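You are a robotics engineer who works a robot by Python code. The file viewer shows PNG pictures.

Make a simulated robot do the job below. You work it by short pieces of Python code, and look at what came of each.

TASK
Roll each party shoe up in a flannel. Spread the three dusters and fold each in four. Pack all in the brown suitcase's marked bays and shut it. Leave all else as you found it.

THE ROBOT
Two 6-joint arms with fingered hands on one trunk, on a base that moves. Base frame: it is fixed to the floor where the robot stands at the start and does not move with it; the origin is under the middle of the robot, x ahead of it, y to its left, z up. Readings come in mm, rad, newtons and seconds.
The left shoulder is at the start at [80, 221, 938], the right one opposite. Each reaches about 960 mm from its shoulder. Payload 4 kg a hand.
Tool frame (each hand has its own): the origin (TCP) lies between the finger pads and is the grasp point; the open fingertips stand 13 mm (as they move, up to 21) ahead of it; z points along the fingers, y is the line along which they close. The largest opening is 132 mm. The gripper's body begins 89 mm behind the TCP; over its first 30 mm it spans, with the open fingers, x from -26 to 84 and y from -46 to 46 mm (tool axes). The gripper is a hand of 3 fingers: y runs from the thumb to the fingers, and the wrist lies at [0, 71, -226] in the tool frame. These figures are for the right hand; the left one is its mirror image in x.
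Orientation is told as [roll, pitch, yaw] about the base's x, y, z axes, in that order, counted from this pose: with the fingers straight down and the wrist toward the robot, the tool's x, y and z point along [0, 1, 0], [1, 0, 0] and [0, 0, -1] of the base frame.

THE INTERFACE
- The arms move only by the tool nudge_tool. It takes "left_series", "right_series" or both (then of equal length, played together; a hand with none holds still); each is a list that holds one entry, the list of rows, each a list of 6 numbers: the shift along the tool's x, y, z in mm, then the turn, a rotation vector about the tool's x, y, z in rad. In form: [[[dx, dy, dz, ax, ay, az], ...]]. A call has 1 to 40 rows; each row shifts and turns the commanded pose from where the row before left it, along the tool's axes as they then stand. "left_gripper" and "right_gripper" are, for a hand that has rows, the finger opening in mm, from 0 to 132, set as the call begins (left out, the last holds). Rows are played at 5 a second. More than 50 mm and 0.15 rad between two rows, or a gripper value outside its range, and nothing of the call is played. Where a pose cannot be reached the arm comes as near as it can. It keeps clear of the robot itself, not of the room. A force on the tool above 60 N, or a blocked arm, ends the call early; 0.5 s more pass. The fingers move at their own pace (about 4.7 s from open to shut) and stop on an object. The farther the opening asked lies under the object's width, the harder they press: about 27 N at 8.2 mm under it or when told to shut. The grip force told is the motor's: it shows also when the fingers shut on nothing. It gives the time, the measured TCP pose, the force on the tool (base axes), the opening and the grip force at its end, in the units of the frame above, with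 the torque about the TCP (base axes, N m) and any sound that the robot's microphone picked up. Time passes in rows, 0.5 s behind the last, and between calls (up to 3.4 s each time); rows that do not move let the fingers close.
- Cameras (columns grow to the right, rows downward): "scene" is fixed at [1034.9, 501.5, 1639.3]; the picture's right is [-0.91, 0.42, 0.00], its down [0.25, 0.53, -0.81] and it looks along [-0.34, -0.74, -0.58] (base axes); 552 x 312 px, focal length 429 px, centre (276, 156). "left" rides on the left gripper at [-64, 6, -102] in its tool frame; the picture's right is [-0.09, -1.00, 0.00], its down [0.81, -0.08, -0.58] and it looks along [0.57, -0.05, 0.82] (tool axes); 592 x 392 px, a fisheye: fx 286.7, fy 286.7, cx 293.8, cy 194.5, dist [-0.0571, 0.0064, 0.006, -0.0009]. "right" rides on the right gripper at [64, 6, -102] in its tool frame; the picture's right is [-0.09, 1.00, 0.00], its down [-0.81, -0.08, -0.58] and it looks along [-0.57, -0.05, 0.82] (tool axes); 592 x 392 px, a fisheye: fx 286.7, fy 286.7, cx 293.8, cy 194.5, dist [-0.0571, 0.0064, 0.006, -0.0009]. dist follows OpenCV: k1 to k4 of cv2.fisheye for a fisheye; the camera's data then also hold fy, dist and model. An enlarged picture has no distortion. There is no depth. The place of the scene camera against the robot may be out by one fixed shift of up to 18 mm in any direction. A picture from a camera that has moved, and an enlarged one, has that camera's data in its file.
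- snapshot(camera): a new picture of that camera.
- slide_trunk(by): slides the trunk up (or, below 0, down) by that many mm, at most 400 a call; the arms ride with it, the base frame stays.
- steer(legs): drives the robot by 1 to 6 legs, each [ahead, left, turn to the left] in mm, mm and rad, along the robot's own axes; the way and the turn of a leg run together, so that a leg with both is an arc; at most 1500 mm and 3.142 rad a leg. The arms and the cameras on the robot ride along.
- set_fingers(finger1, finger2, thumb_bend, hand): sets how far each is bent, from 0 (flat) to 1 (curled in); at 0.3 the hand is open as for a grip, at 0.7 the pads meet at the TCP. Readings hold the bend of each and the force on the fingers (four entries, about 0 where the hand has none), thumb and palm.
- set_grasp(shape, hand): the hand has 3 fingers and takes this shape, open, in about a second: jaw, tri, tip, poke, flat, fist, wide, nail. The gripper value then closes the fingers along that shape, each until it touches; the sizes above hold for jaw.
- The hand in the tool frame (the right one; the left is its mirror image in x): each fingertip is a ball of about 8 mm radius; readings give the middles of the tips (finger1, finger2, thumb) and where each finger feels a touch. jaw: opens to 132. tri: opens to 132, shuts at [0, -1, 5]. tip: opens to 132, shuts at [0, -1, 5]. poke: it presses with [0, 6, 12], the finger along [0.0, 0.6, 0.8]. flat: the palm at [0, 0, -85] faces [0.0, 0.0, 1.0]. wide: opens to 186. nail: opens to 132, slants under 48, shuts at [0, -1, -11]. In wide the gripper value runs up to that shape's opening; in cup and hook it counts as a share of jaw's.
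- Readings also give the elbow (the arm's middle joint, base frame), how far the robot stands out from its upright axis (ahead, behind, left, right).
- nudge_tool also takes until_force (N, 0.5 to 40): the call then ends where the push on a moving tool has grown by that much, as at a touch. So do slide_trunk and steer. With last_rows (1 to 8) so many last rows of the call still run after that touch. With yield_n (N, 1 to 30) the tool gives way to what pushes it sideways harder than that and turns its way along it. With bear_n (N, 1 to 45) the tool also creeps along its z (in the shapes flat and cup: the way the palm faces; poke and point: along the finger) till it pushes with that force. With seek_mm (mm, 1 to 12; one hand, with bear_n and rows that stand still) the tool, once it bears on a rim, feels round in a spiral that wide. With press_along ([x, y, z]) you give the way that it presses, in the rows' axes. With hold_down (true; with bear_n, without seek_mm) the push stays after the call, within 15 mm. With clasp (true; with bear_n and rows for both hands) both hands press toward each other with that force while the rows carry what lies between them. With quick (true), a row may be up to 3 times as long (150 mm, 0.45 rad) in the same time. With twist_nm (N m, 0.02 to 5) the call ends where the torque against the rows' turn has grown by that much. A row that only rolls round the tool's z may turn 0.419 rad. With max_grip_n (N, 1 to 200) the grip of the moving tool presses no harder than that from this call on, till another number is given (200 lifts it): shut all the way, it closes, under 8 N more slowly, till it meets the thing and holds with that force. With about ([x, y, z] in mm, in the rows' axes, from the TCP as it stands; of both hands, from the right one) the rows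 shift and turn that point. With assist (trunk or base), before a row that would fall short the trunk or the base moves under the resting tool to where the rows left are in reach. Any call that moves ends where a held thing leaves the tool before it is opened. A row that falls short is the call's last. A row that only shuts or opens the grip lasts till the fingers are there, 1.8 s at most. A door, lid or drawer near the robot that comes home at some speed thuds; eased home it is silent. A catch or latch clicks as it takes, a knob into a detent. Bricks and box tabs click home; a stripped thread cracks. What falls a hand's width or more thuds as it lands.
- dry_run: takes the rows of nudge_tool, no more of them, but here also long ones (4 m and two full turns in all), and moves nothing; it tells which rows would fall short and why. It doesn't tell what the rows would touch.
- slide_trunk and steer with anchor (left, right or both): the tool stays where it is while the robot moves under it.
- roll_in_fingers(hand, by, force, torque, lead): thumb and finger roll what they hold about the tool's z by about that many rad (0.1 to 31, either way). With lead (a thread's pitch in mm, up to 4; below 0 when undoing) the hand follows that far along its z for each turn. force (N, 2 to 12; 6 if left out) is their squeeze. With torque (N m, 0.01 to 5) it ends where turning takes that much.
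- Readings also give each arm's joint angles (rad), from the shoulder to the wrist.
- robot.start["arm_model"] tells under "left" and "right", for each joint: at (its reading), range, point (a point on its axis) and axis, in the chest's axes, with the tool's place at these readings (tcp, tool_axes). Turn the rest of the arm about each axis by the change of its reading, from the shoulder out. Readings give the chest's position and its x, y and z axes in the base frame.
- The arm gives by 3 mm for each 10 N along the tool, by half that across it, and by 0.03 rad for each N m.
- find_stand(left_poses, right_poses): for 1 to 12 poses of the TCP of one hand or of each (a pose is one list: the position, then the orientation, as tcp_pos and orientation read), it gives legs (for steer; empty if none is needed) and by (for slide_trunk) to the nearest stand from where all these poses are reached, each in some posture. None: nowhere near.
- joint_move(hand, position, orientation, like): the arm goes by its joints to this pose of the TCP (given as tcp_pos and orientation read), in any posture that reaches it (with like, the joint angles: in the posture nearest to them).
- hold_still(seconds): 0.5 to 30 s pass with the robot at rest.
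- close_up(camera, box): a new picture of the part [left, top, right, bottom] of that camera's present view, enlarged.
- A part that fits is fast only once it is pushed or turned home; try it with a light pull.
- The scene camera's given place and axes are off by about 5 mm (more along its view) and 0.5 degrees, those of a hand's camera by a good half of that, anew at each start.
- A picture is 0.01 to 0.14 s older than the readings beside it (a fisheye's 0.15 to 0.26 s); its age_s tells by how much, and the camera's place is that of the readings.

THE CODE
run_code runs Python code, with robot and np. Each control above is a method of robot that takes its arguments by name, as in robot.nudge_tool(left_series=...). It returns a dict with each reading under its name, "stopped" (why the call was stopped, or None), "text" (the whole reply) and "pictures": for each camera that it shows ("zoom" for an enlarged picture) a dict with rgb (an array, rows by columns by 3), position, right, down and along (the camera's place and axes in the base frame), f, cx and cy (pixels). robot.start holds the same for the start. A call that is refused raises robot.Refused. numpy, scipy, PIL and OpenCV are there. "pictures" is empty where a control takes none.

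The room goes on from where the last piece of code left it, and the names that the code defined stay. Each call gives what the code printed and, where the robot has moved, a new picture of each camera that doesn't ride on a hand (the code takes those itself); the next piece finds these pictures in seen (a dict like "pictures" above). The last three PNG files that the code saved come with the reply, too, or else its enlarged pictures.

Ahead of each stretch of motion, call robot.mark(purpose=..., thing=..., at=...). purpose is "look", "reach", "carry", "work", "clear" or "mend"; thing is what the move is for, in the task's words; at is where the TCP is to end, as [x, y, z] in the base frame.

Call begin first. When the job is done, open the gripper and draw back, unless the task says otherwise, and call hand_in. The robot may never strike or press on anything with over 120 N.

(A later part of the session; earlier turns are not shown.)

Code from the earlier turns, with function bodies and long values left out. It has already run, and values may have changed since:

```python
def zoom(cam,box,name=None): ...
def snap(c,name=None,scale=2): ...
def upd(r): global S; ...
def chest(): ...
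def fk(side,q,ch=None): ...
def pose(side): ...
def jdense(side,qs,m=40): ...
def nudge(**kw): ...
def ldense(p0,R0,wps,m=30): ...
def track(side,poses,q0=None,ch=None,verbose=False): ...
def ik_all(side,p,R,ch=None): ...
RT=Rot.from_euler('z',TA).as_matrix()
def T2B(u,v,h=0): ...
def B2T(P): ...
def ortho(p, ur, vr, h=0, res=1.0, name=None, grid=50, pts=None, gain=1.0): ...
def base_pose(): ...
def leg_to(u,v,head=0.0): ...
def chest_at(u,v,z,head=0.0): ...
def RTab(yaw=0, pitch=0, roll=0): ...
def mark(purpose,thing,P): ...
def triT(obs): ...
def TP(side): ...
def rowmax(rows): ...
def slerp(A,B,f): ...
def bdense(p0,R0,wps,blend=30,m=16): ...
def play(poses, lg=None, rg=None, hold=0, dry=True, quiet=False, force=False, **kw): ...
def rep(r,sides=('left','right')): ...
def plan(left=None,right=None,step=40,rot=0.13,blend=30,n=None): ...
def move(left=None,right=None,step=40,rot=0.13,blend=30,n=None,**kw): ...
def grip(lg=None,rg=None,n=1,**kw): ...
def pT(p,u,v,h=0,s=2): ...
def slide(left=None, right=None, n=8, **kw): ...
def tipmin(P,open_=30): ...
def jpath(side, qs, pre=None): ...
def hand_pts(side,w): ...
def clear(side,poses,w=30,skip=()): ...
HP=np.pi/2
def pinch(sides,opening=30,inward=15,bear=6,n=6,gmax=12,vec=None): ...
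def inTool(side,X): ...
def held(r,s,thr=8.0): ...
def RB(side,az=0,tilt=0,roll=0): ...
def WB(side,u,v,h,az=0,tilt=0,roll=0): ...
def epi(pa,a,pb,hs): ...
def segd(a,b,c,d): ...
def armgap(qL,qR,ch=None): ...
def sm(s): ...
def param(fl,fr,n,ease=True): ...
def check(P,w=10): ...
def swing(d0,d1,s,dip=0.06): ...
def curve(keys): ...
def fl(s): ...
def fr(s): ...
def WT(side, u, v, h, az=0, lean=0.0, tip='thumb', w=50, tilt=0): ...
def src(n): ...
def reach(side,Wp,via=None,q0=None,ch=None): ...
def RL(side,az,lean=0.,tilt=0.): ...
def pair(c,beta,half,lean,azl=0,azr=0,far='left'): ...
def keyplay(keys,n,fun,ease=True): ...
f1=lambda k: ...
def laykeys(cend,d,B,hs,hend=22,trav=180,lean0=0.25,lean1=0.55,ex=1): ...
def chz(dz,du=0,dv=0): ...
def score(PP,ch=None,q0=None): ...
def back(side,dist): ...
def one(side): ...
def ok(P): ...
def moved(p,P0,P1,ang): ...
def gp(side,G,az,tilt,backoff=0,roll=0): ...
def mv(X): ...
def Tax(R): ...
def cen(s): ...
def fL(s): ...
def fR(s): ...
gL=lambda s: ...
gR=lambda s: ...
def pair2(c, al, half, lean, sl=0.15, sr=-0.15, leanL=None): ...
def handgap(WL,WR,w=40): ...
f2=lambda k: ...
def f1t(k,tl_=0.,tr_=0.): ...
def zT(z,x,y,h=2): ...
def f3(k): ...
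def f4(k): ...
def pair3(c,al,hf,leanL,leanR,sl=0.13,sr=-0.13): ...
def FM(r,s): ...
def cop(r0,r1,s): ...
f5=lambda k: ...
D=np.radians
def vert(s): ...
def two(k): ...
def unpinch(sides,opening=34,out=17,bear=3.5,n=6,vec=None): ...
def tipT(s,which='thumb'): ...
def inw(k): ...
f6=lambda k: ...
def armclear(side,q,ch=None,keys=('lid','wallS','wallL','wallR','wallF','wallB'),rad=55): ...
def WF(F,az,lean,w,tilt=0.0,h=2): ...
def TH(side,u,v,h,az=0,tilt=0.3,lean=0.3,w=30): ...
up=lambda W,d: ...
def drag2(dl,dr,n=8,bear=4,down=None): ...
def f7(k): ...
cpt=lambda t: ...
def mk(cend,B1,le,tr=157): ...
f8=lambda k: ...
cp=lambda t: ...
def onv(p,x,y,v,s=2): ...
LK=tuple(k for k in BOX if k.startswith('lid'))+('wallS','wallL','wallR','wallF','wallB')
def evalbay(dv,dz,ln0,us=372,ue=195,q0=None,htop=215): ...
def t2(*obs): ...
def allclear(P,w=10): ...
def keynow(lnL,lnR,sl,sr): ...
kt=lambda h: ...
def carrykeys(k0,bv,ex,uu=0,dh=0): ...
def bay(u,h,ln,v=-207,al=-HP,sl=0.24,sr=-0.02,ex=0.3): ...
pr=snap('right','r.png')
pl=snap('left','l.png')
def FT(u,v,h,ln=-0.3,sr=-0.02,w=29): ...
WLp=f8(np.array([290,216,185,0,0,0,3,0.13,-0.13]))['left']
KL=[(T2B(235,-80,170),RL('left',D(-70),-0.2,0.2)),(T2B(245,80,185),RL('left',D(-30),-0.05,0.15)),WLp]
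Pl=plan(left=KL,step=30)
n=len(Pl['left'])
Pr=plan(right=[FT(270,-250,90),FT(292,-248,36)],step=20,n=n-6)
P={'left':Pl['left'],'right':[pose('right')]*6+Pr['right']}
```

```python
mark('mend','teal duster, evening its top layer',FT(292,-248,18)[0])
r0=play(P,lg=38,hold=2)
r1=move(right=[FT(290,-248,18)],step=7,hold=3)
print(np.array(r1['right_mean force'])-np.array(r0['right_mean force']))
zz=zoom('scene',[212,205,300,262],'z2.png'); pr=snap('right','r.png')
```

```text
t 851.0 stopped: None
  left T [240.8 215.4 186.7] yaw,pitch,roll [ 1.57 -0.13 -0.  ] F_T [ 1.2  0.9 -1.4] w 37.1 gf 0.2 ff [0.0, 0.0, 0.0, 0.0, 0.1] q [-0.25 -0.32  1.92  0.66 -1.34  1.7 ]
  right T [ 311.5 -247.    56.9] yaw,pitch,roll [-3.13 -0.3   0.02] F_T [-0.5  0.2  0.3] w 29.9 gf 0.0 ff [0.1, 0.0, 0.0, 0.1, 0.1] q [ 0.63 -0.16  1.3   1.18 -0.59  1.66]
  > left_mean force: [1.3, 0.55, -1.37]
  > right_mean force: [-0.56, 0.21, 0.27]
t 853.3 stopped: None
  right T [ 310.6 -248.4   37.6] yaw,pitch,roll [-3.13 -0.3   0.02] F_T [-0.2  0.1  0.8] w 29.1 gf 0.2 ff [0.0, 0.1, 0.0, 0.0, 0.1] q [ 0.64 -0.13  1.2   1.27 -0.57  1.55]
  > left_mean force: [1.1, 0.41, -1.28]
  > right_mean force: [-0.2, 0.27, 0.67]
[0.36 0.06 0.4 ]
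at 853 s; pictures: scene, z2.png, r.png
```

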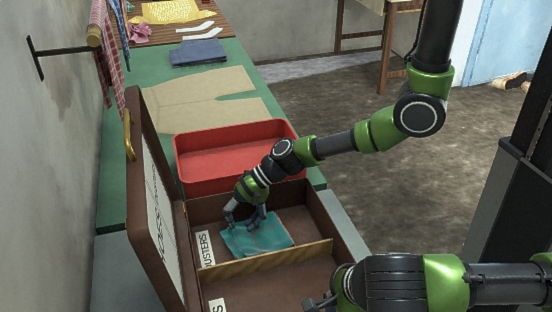

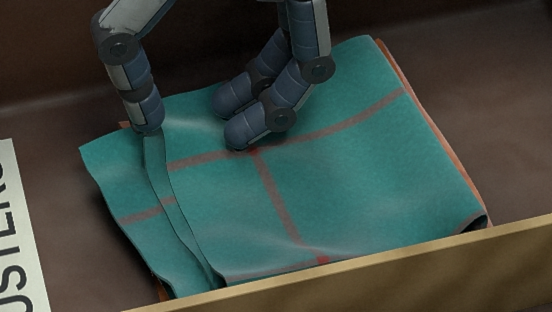

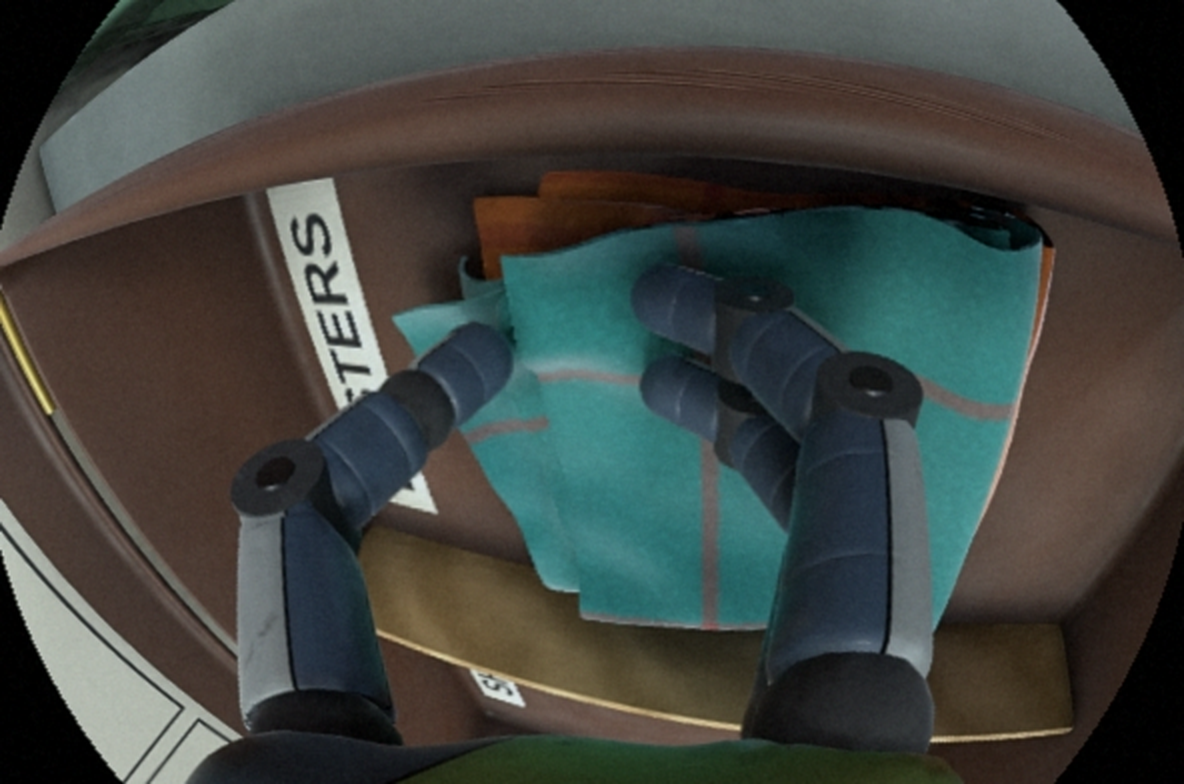

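```python
r=slide(right=(20,5,-1),n=6)
zz=zoom('scene',[212,205,300,262],'z2.png'); pr=snap('right','r.png')
```

```text
t 855.0 stopped: None
  right T [ 330.6 -243.7   35.3] yaw,pitch,roll [-3.13 -0.3   0.02] F_T [-1.4 -0.3  0.8] w 29.6 gf 0.1 ff [0.0, 0.0, 0.1, 0.0, 0.0] q [ 0.58 -0.09  1.16  1.29 -0.52  1.56]
at 855 s; pictures: scene, z2.png, r.png
```

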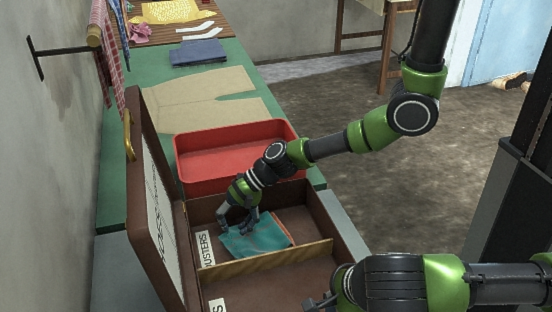

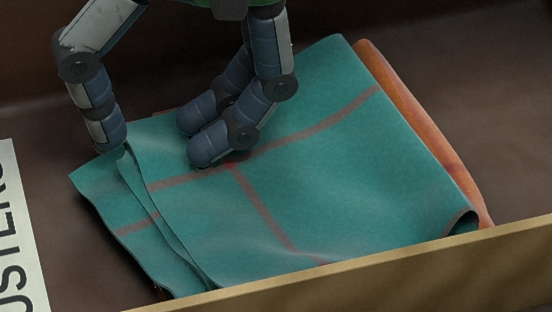

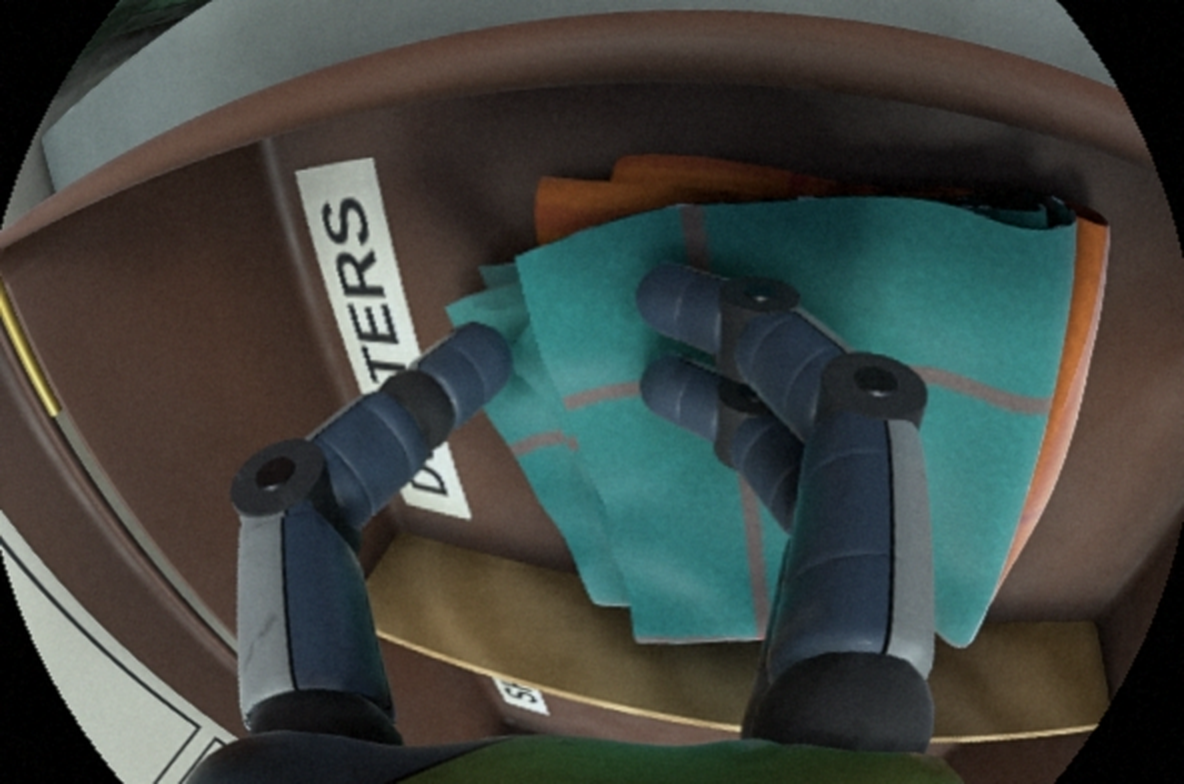

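```python
r=slide(right=(13,-3,1),n=4)
zz=zoom('scene',[212,205,300,262],'z1.png')
mark('clear','teal duster',T2B(320,-225,130))
r=move(right=[up(pose('right'),25),(T2B(322,-228,125),RL('right',D(-86),-0.25,-0.03))],step=25,blend=15,rg=38)
zz=zoom('scene',[212,205,300,262],'z2.png'); pr=snap('right','r.png'); ortho(pr,(150,420),(-310,-100),h=24,res=0.4,name='o2.png',grid=25);
```

```text
t 857.2 stopped: None
  right T [ 343.5 -246.9   36.4] yaw,pitch,roll [-3.13 -0.3   0.02] F_T [-0.4  0.2 -0.1] w 29.2 gf 0.1 ff [0.1, 0.0, 0.1, 0.0, 0.1] q [ 0.57 -0.05  1.13  1.28 -0.51  1.57]
t 858.6 stopped: None
  right T [ 321.6 -227.8  125.6] yaw,pitch,roll [-3.07 -0.24  0.04] F_T [-0.2 -0.4 -0.7] w 38.8 gf 0.0 ff [0.0, 0.0, 0.0, 0.0, 0.1] q [ 0.56 -0.21  1.59  0.83 -0.73  2.08]
at 859 s; pictures: scene, z2.png, r.png, o2.png
```

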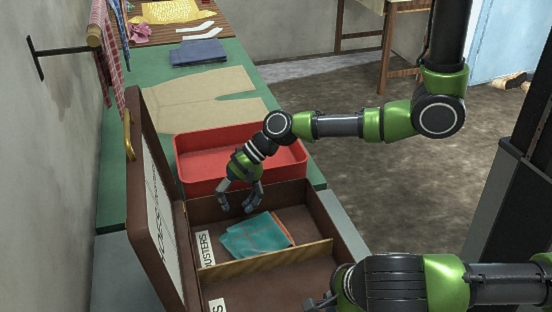

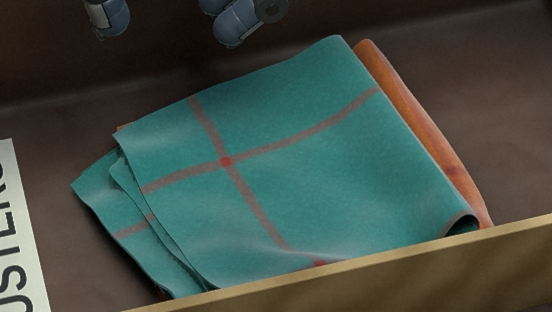

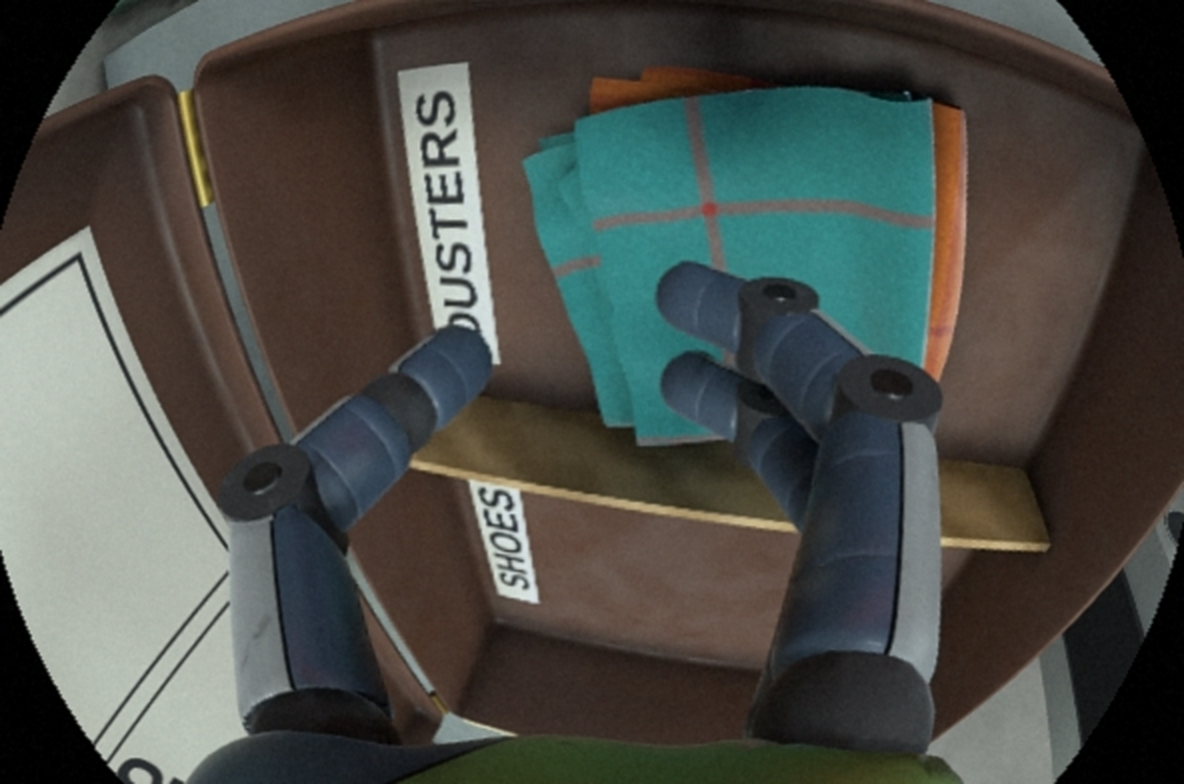

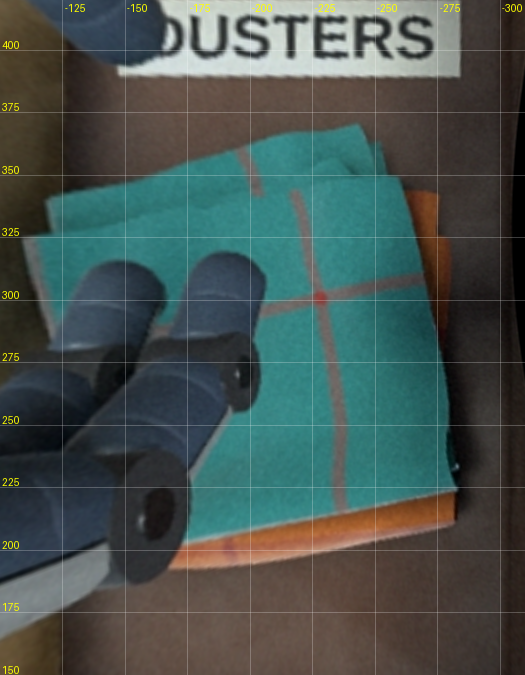

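```python
cz=B2T(chest()[0]); print(cz)
W=f8(np.array([305,cz[1]+40,355,0,0,0,3,0.13,-0.13]))
KR=[(T2B(310,-140,200),RL('right',D(-65),-0.18,-0.06)),(T2B(325,20,290),RL('right',D(-28),-0.06,-0.11)),W['right']]
P=plan([W['left']],KR,step=36); print(len(P['left']),score(P),allclear(P,38),ok(P),min(handgap(a,b,38) for a,b in zip(P['left'],P['right'])))
qE={s:track(s,P[s])[0][-1] for s in P}
for bv in (400,430,460):
  for hz in (520,540,560):
    ch=chz(hz-cz[2],0,bv-cz[1])
    PP=keyplay([[305,bv+40,355+hz-cz[2],0,0,0,3,0.13,-0.13],[460,415,85,0,0,0,2,0.13,-0.13],[488,405,17,0,-0.06,-0.04,0,0.15,-0.13]],10,f8)
    print(bv,hz,score(PP,ch,qE))
```

```text
[-123.602  130.35   804.5  ]
14 {'left': (0.1, 'q5', 1.69, 'q6', 2.12, 'elb', 1.93), 'right': (0.0, 'q5', 1.76, 'q6', 2.3, 'elb', 1.64)} {} (True, 'every row is in reach') 17.0
400 520 {'left': (0.0, 'q5', 1.74, 'q6', 2.12, 'elb', 1.6), 'right': (0.0, 'q5', 1.77, 'q6', 2.25, 'elb', 0.81)}
400 540 {'left': (0.0, 'q5', 1.71, 'q6', 2.11, 'elb', 1.55), 'right': (0.1, 'q5', 1.76, 'q6', 2.24, 'elb', 0.72)}
400 560 {'left': (0.0, 'q5', 1.71, 'q6', 2.11, 'elb', 1.51), 'right': (0.1, 'q5', 1.76, 'q6', 2.24, 'elb', 0.62)}
430 520 {'left': (0.0, 'q5', 1.71, 'q6', 2.13, 'elb', 1.56), 'right': (0.0, 'q5', 1.78, 'q6', 2.24, 'elb', 0.86)}
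430 540 {'left': (0.0, 'q5', 1.7, 'q6', 2.12, 'elb', 1.51), 'right': (0.0, 'q5', 1.77, 'q6', 2.24, 'elb', 0.78)}
430 560 {'left': (0.0, 'q5', 1.7, 'q6', 2.12, 'elb', 1.46), 'right': (0.1, 'q5', 1.77, 'q6', 2.24, 'elb', 0.69)}
460 520 {'left': (0.0, 'q5', 1.7, 'q6', 2.15, 'elb', 1.51), 'right': (0.0, 'q5', 1.81, 'q6', 2.24, 'elb', 0.9)}
460 540 {'left': (0.0, 'q5', 1.69, 'q6', 2.13, 'elb', 1.46), 'right': (0.0, 'q5', 1.78, 'q6', 2.23, 'elb', 0.82)}
460 560 {'left': (0.0, 'q5', 1.69, 'q6', 2.13, 'elb', 1.41), 'right': (0.1, 'q5', 1.78, 'q6', 2.23, 'elb', 0.74)}
at 859 s; pictures: scene
```

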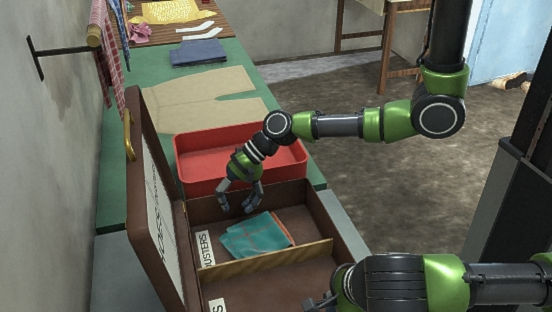

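```python
ch=chz(555-cz[2],0,400-cz[1])
PP=keyplay([[305,440,105,0,0,0,3,0.13,-0.13],[460,415,85,0,0,0,2,0.13,-0.13],[488,405,17,0,-0.06,-0.04,0,0.15,-0.13]],10,f8)
for s in PP:
    Q,_=track(s,PP[s],qE[s],ch); print(s,[armclear(s,q,ch,LK,55) for q in Q[[0,4,9]]],[B2T(fk(s,q,ch)[2][3]).round().tolist() for q in Q[[0,9]]])
mark('reach','yellow duster',T2B(470,410,80))
r=play(P)
r=upd(robot.steer(legs=[leg_to(-122,400)]))
r=upd(robot.slide_trunk(by=-250)); rep(r)
k0=keynow(0,0,0.13,-0.13)
P=keyplay([k0,[400,425,100,0,0,0,3,0.13,-0.13],[465,412,78,0,0,0,2,0.13,-0.13]],7,f8); r=play(P)
pr=snap('right','r.png'); pl=snap('left','l.png'); ortho(pr,(380,600),(340,570),h=10,res=0.35,name='o2.png',grid=25);
```

```text
left [{}, {}, {}] [[-43.0, 620.0, 178.0], [85.0, 575.0, 205.0]]
right [{}, {}, {}] [[104.0, 242.0, 216.0], [239.0, 248.0, 320.0]]
t 862.0 stopped: None
  left T [255.5 169.9 354.6] yaw,pitch,roll [ 1.57 -0.13 -0.  ] F_T [ 1.7  0.4 -1.7] w 37.1 gf 0.2 ff [0.0, 0.0, 0.0, 0.0, 0.1] q [-0.39 -0.15  2.29  0.6  -1.69  2.12]
  right T [354.1 169.9 356.1] yaw,pitch,roll [-1.57  0.13 -0.  ] F_T [-0.2 -0.7  0. ] w 38.8 gf 0.1 ff [0.1, 0.0, 0.1, 0.1, 0.0] q [-0.42  0.3   1.76  0.69 -1.77  2.27]
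t 868.2 stopped: None
  left T [255.7 437.1 105.5] yaw,pitch,roll [ 1.57 -0.13 -0.  ] F_T [ 0.9  0.8 -0.9] w 37.1 gf 0.1 ff [0.1, 0.0, 0.0, 0.0, 0.1] q [-0.39 -0.15  2.29  0.59 -1.69  2.13]
  right T [353.6 437.1 106.9] yaw,pitch,roll [-1.57  0.13  0.  ] F_T [ 0.3 -0.4 -0.1] w 38.8 gf 0.1 ff [0.1, 0.0, 0.0, 0.1, 0.0] q [-0.42  0.29  1.76  0.7  -1.77  2.28]
t 870.2 stopped: None
  left T [416.6 412.3  77.3] yaw,pitch,roll [ 1.57 -0.13 -0.  ] F_T [ 0.9  0.3 -1.5] w 37.1 gf 0.1 ff [0.0, 0.1, 0.0, 0.0, 0.1] q [-0.3   0.23  1.76  0.62 -1.61  1.98]
  right T [514.6 411.5  76.6] yaw,pitch,roll [-1.57  0.13  0.  ] F_T [-0.6  0.1  0.5] w 38.8 gf 0.0 ff [0.1, 0.1, 0.0, 0.0, 0.1] q [-0.27  0.68  1.05  0.7  -1.61  1.96]
at 870 s; pictures: scene, r.png, l.png, o2.png
```

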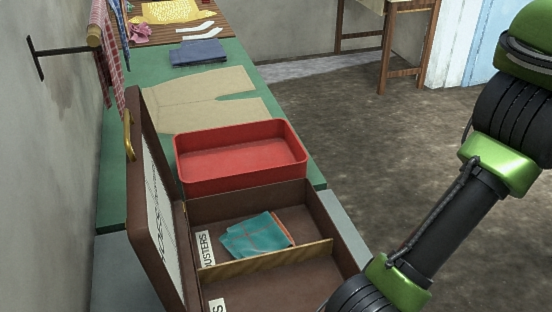

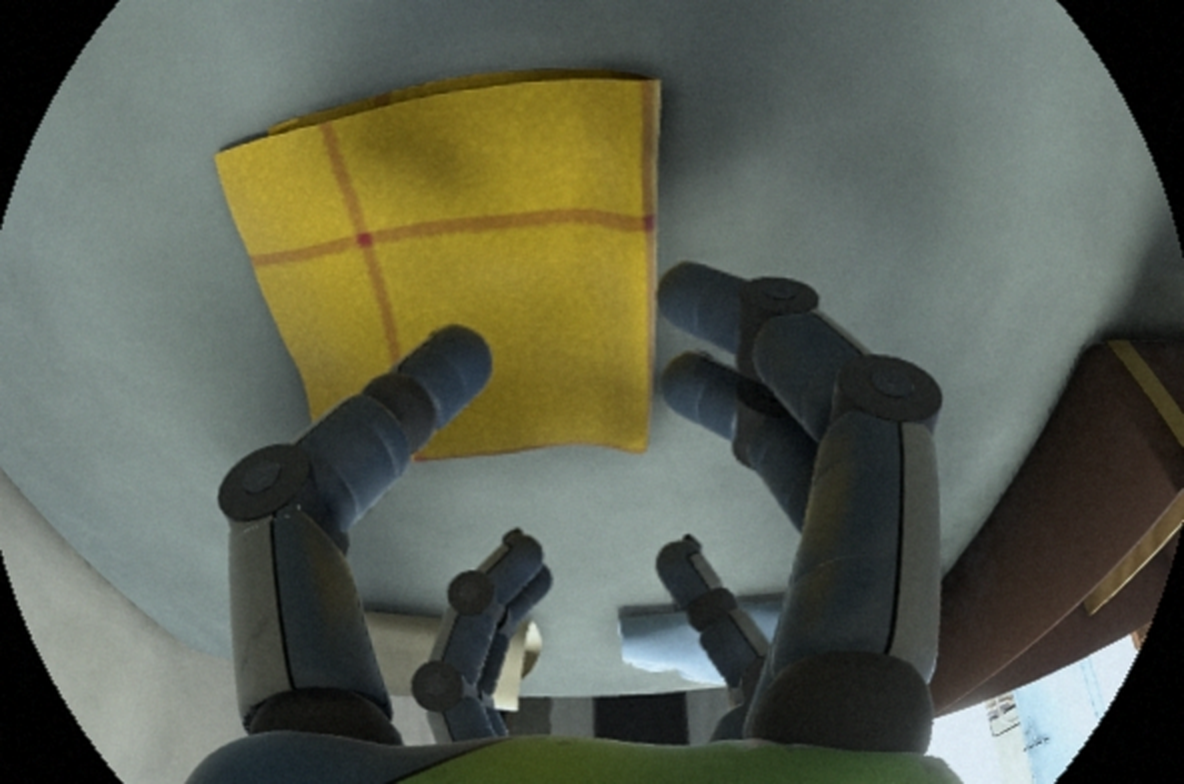

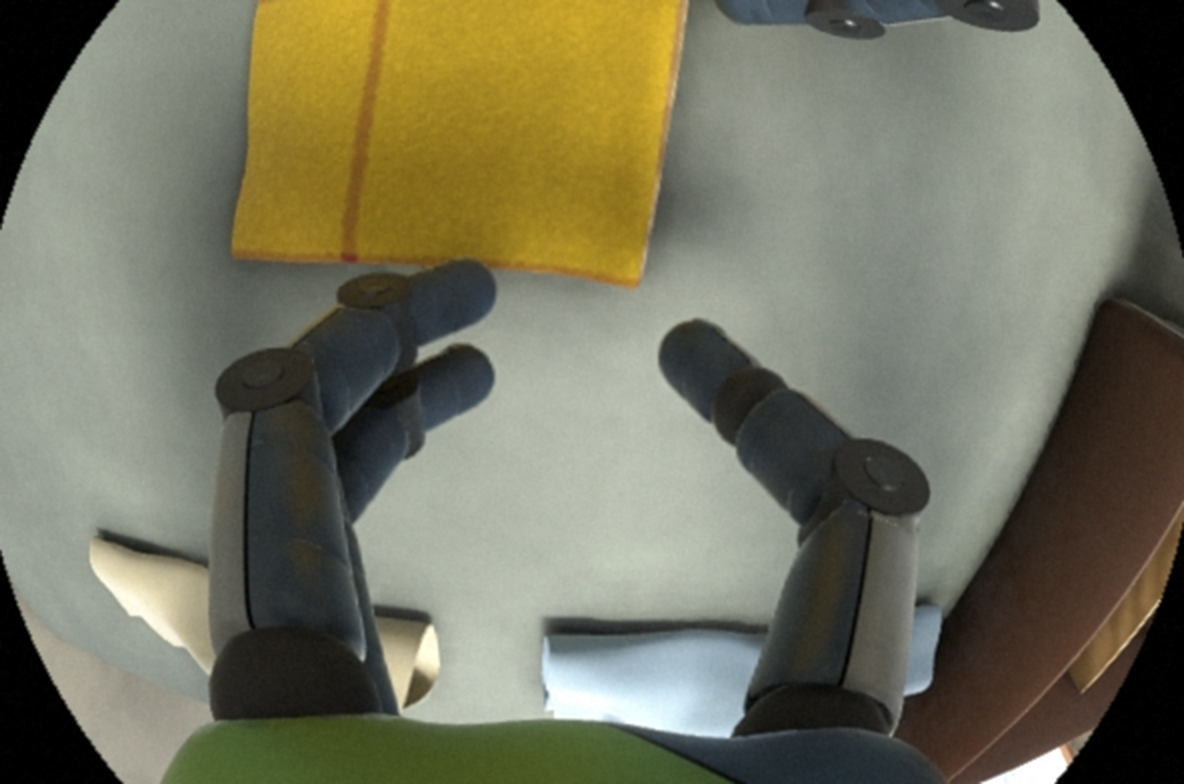

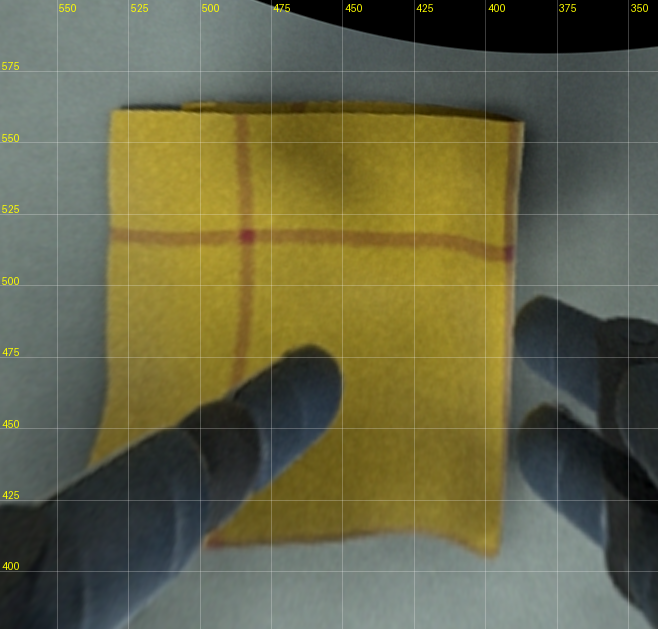

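```python
print(t2((pl,640,286),(pr,647,450)))
k0=keynow(0,0,0.13,-0.13)
kt=lambda h:[489,403,h,D(-3.2),-0.06,-0.03,2,0.15,-0.13]
keys=[k0,[483,405,58,D(-2),-0.04,-0.02,2,0.14,-0.13],kt(40),kt(21)]
P=keyplay(keys,6,f8); print(ok(P),min(handgap(a,b,40) for a,b in zip(P['left'],P['right'])))
mark('reach','yellow duster',T2B(489,403,17))
r0=play(P,hold=2)
r1=slide((0,0,0),(0,0,0),n=6,bear_n=6)
print(cop(r0,r1,'left'),cop(r0,r1,'right'))
pr=snap('right','r.png'); pl=snap('left','l.png')
```

```text
(array([416.7, 395.7,  18.5]), array([0.2, 0.2]))
(True, 'every row is in reach') 15.1
t 872.0 stopped: None
  left T [439.3 405.1  20.9] yaw,pitch,roll [ 1.51 -0.15  0.05] F_T [ 1.1  0.9 -1.4] w 37.2 gf 0.0 ff [0.1, 0.0, 0.1, 0.1, 0.0] q [-0.33  0.26  1.55  0.58 -1.5   1.83]
  right T [538.6 400.3  20.7] yaw,pitch,roll [-1.62  0.13  0.03] F_T [-0.2 -0.4  0.2] w 38.8 gf 0.0 ff [0.0, 0.0, 0.1, 0.0, 0.0] q [-0.24  0.75  0.75  0.74 -1.42  1.82]
  > left_mean force: [1.41, 0.35, -1.46]
  > right_mean force: [0.14, -0.25, 0.15]
t 874.0 stopped: None
  left T [440.3 405.4  16.2] yaw,pitch,roll [ 1.51 -0.16  0.05] F_T [0.3 2.1 6.3] w 38.2 gf 0.1 ff [0.0, 0.1, 0.0, 0.1, 3.7] q [-0.33  0.27  1.53  0.58 -1.49  1.82]
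  right T [538.  401.2  16.2] yaw,pitch,roll [-1.63  0.13  0.03] F_T [ 0.2 -1.1  6.8] w 37.4 gf 0.0 ff [4.1, 0.0, 0.1, 0.2, 0.1] q [-0.24  0.76  0.72  0.74 -1.4   1.81]
  > left_mean force: [0.88, 0.98, 4.64]
  > left_touch: [-, -, [5.1, -30.0, 14.4]]
  > right_mean force: [-0.35, -0.75, 4.5]
  > right_touch: [[15.6, 26.1, 14.0], -, -]
Fz 7.7 x 9 y 1 Fz 6.6 x 0 y 4
at 874 s; pictures: scene, r.png, l.png
```

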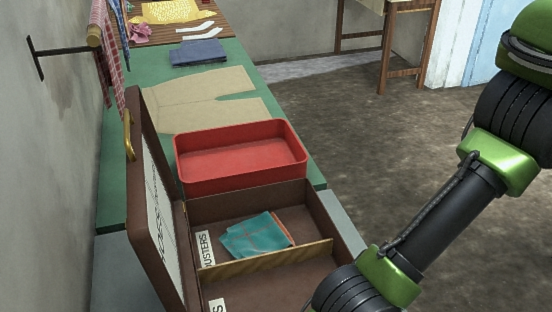

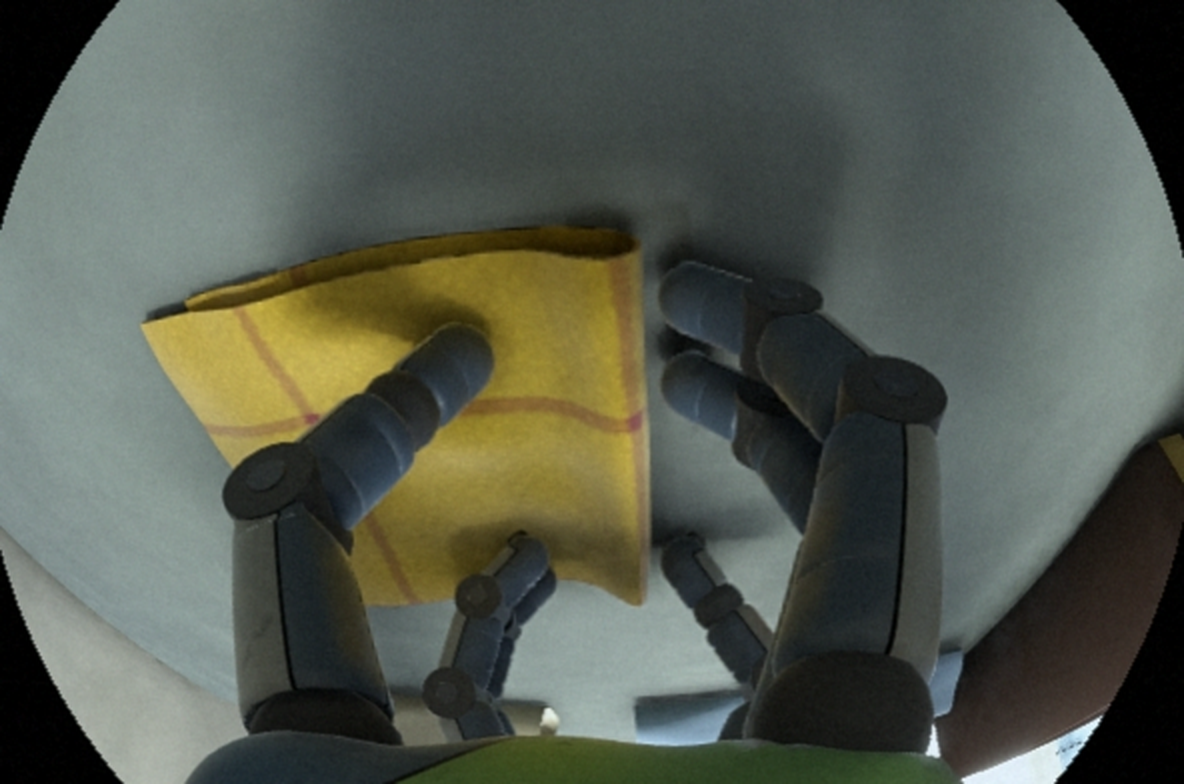

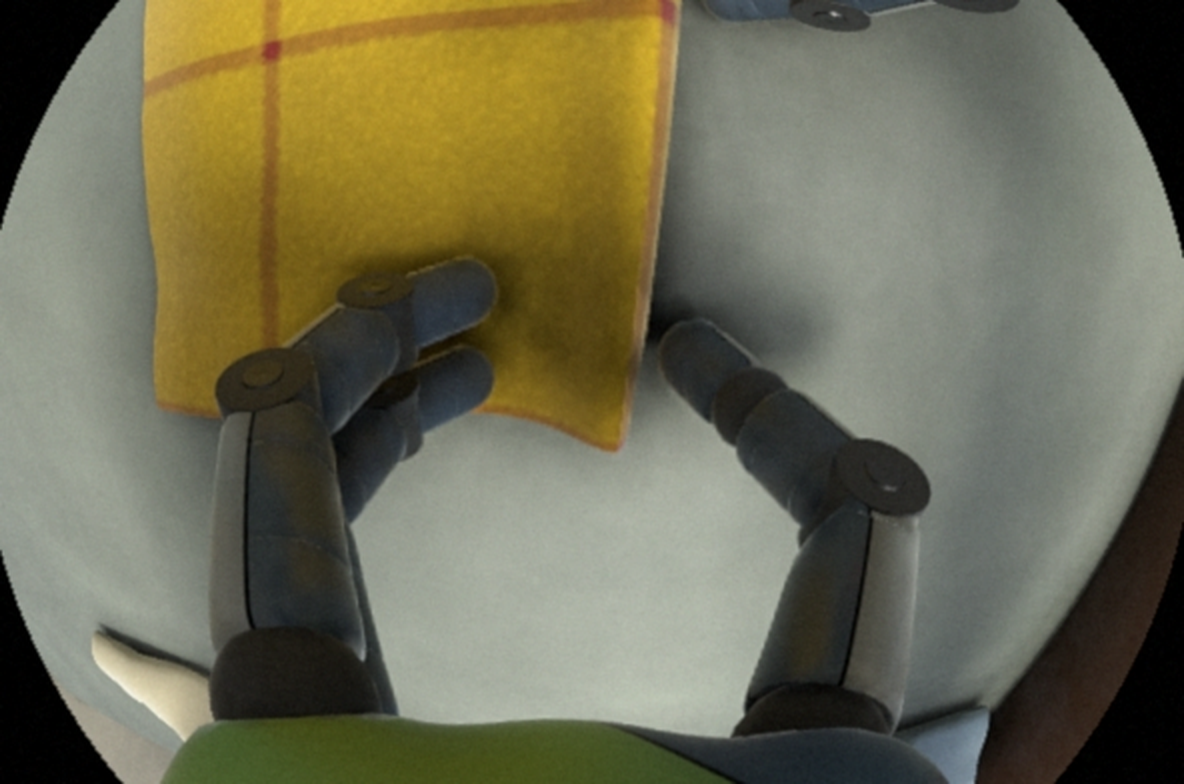

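```python
mark('work','yellow duster',T2B(489,417,17))
n=7
r=nudge(left_series=[[[0,14/n,0,0,0,0.]]*n+[[0.]*6]*5],right_series=[[[0,-14/n,0,0,0,0.]]*n+[[0.]*6]*5],left_gripper=0,right_gripper=0,bear_n=6,max_grip_n=12); rep(r)
print(r['left_fingertips'],r['right_fingertips'])
pr=snap('right','r.png'); pl=snap('left','l.png')
```

```text
t 876.5 stopped: None
  left T [442.5 419.6  17.2] yaw,pitch,roll [ 1.51 -0.16  0.05] F_T [3.1 1.1 6.2] w 1.0 gf 11.6 ff [0.1, 0.1, 0.0, 0.0, 0.1] q [-0.3   0.26  1.54  0.59 -1.5   1.8 ]
  right T [538.4 415.3  17. ] yaw,pitch,roll [-1.63  0.13  0.04] F_T [-2.2 -1.5  5.7] w 0.0 gf 11.9 ff [0.6, 0.1, 0.0, 0.0, 0.0] q [-0.26  0.78  0.67  0.74 -1.38  1.81]
  > left_mean force: [3.05, 0.55, 6.76]
  > right_mean force: [-2.8, -1.39, 6.62]
  > right_touch: [[15.8, 9.2, 15.8], -, -]
[[-11.9, 1.9, 5.8], [11.5, 9.0, 5.4], [0.2, -13.9, 4.0]] [[11.9, 9.9, 6.2], [-11.4, 8.5, 6.4], [0.3, -7.7, 4.8]]
at 877 s; pictures: scene, r.png, l.png
```

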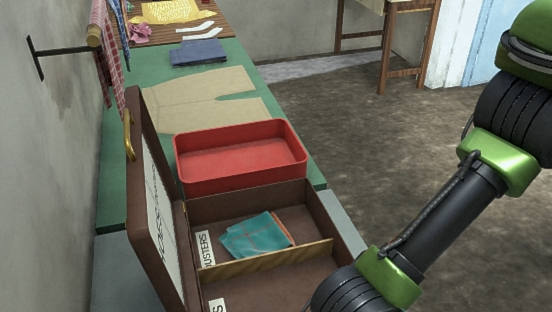

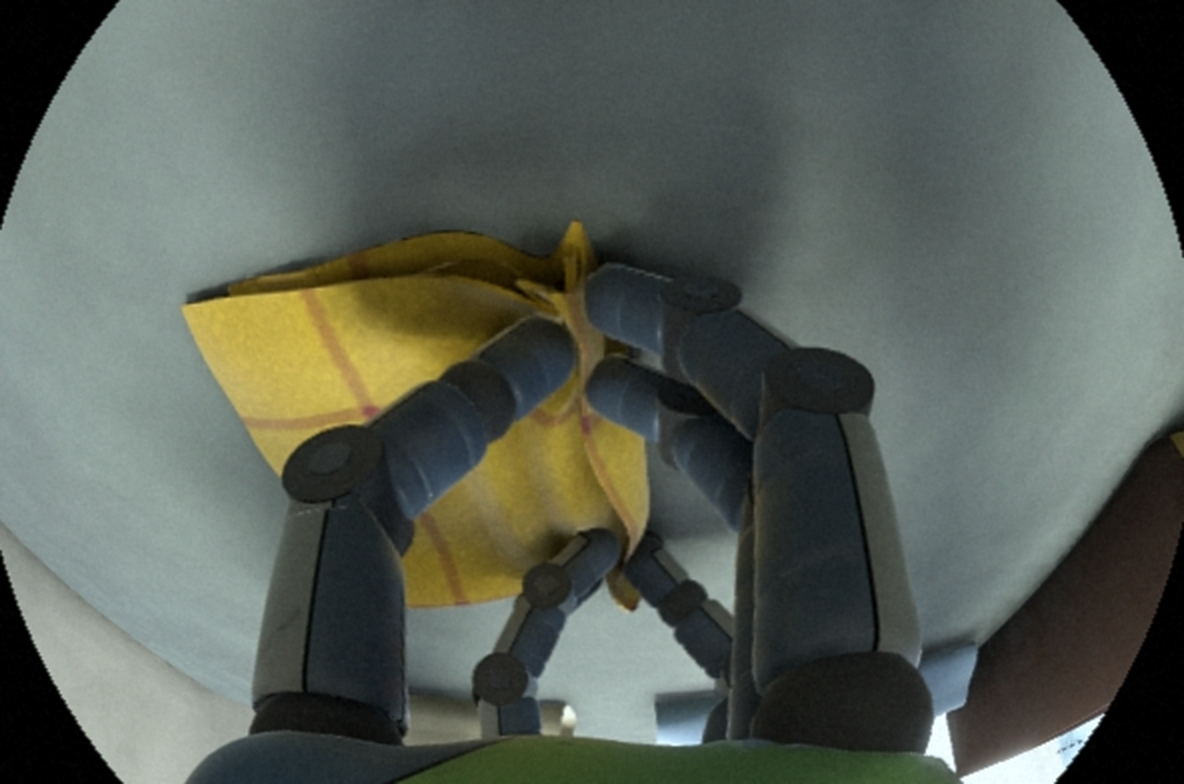

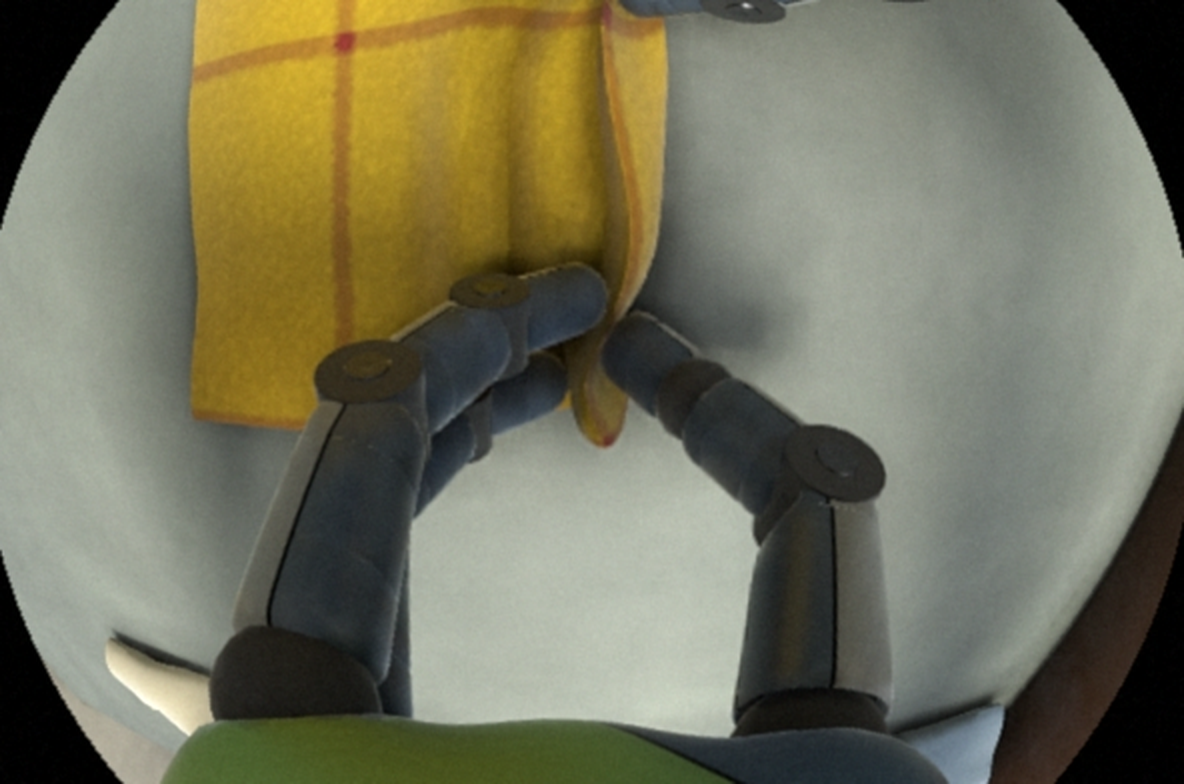

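```python
mark('carry','yellow duster to the DUSTERS bay',T2B(335,-207,285))
P={s:[(pose(s)[0]+RT@np.array(d),pose(s)[1]) for d in ((0,2,6.),(0,6,18.),(0,12,32.))] for s in ('left','right')}
r=play(P)
cz=B2T(chest()[0]); r=upd(robot.slide_trunk(by=float(round(785-cz[2])))); rep(r)
print(r['left_fingertips'],r['right_fingertips'])
pr=snap('right','r.png'); pl=snap('left','l.png')
k0=keynow(-0.06,-0.03,0.15,-0.13); print(np.round(k0,2)); bv=B2T(chest()[0])[1]; ex=max(k0[6],0.3)
keys=[k0,[430,bv-10,272,D(-22),-0.16,-0.16,ex,0.18,-0.1],[365,bv-110,274,D(-55),-0.28,-0.28,ex,0.21,-0.06],[340,bv-220,280,D(-79),-0.3,-0.3,ex,0.22,-0.04],[335,bv-332,283,-HP,-0.3,-0.3,ex,0.23,-0.03]]
P=keyplay(keys,22,f8); print(score(P),allclear(P),ok(P),min(handgap(a,b,10) for a,b in zip(P['left'],P['right'])))
```

```text
t 877.8 stopped: None
  left T [441.7 431.5  45.7] yaw,pitch,roll [ 1.51 -0.15  0.05] F_T [ 2.1  0.5 -2. ] w 1.0 gf 11.9 ff [0.1, 0.0, 0.0, 0.0, 0.0] q [-0.27  0.26  1.63  0.59 -1.59  1.83]
  right T [538.2 427.1  47. ] yaw,pitch,roll [-1.63  0.13  0.03] F_T [-1.7 -0.2 -0.1] w 0.0 gf 12.1 ff [0.0, 0.0, 0.0, 0.0, 0.0] q [-0.28  0.77  0.8   0.73 -1.44  1.9 ]
t 881.2 stopped: None
  left T [441.5 431.9 274.5] yaw,pitch,roll [ 1.51 -0.15  0.05] F_T [ 3.4 -0.1 -2.6] w 1.0 gf 11.9 ff [0.0, 0.0, 0.0, 0.0, 0.0] q [-0.27  0.26  1.63  0.59 -1.59  1.83]
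  right T [538.4 427.  276. ] yaw,pitch,roll [-1.63  0.13  0.03] F_T [-1.8 -0.2 -0.1] w 0.0 gf 11.8 ff [0.0, 0.0, 0.0, 0.1, 0.0] q [-0.28  0.77  0.79  0.73 -1.44  1.9 ]
[[-11.9, 1.9, 5.8], [11.6, 7.7, 4.4], [-0.2, -12.6, 4.4]] [[11.9, 9.9, 6.2], [-11.4, 8.5, 6.4], [0.3, -7.7, 4.8]]
[489.95 429.45 275.25  -0.05  -0.06  -0.03   1.37   0.15  -0.13]
{'left': (0.1, 'q5', 1.94, 'q6', 1.81, 'elb', 1.1), 'right': (0.0, 'q5', 1.44, 'q6', 2.58, 'elb', 0.91)} {} (True, 'every row is in reach') 10.2
at 882 s; pictures: scene, r.png, l.png
```

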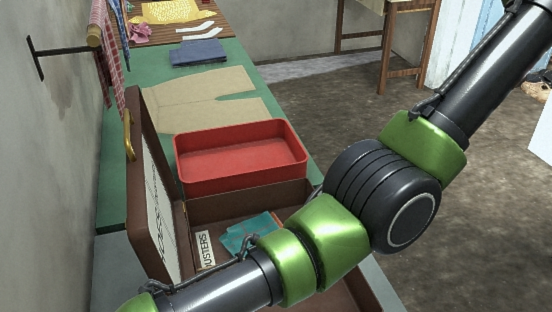

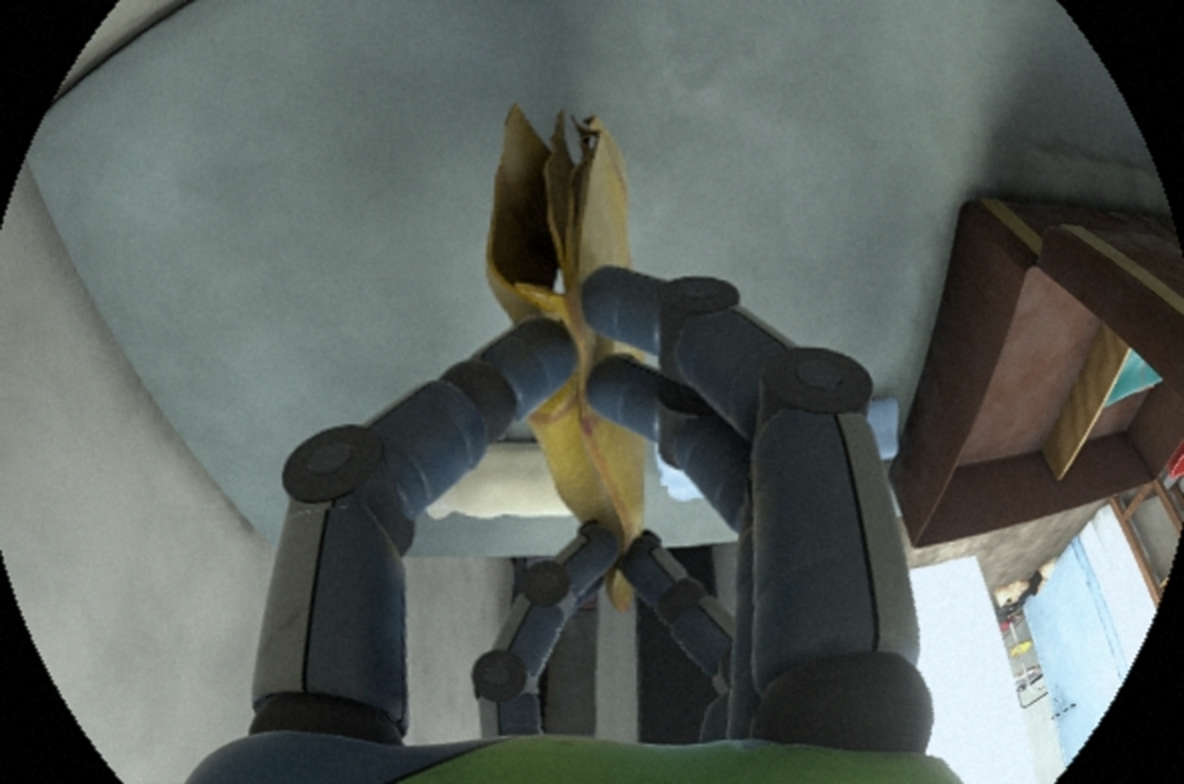

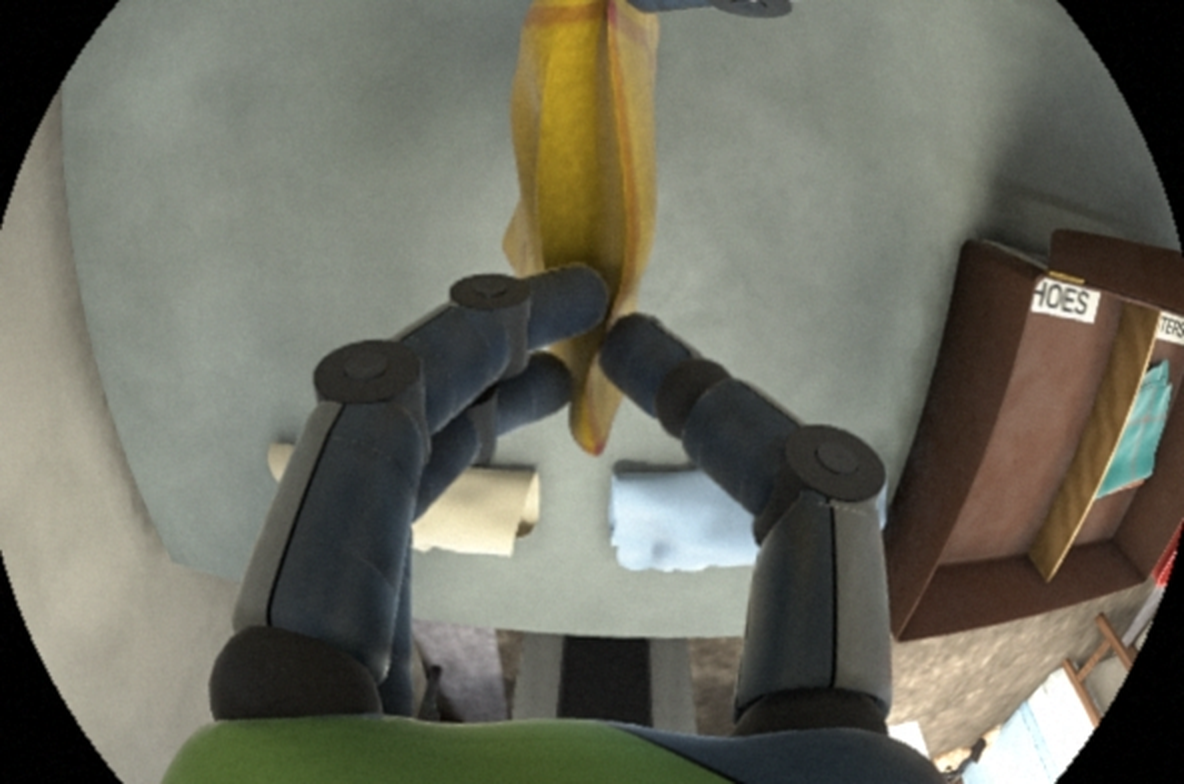

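```python
ex=0.7
keys=[k0,[430,bv-10,272,D(-22),-0.16,-0.16,ex,0.18,-0.1],[365,bv-110,274,D(-55),-0.28,-0.28,ex,0.21,-0.06],[340,bv-220,280,D(-79),-0.3,-0.3,ex,0.22,-0.04],[335,bv-332,283,-HP,-0.3,-0.3,ex,0.23,-0.03]]
P=keyplay(keys,22,f8)
r=play(P); print(r['left_fingertips'],r['right_fingertips'])
r=upd(robot.steer(legs=[leg_to(-122,126)])); rep(r)
zz=zoom('scene',[175,160,325,290],'z1.png'); pr=snap('right','r.png'); z3=zoom('right',[230,30,400,200],'z3.png'); pl=snap('left')
```

```text
t 887.9 stopped: None
  left T [335.6 113.6 283.1] yaw,pitch,roll [-0.07 -0.29 -0.24] F_T [ 1.1  0.7 -1.5] w 0.9 gf 11.4 ff [0.0, 0.0, 0.1, 0.0, 0.0] q [-0.87  0.62  1.11  0.44 -1.83  0.85]
  right T [335.3  18.7 283. ] yaw,pitch,roll [-3.13 -0.3   0.03] F_T [-0.7  0.4 -0.2] w 0.0 gf 12.1 ff [0.0, 0.1, 0.1, 0.0, 0.0] q [ 0.59 -0.22  2.1   0.59 -1.06  2.5 ]
[[-11.9, 1.9, 5.8], [11.6, 7.7, 4.4], [-0.2, -12.6, 4.4]] [[11.9, 9.0, 5.8], [-11.4, 8.5, 6.4], [0.3, -7.7, 4.8]]
t 890.7 stopped: None
  left T [ 334.8 -160.3  282.5] yaw,pitch,roll [-0.07 -0.29 -0.23] F_T [ 0.9 -0.3 -1. ] w 0.9 gf 12.7 ff [0.0, 0.0, 0.0, 0.1, 0.0] q [-0.87  0.62  1.11  0.44 -1.83  0.86]
  right T [ 334.6 -255.   282.4] yaw,pitch,roll [-3.14 -0.3   0.04] F_T [-0.6  0.2 -0.1] w 0.0 gf 12.3 ff [0.0, 0.1, 0.0, 0.1, 0.0] q [ 0.59 -0.22  2.1   0.59 -1.06  2.5 ]
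at 891 s; pictures: scene, z1.png, r.png, z3.png
```

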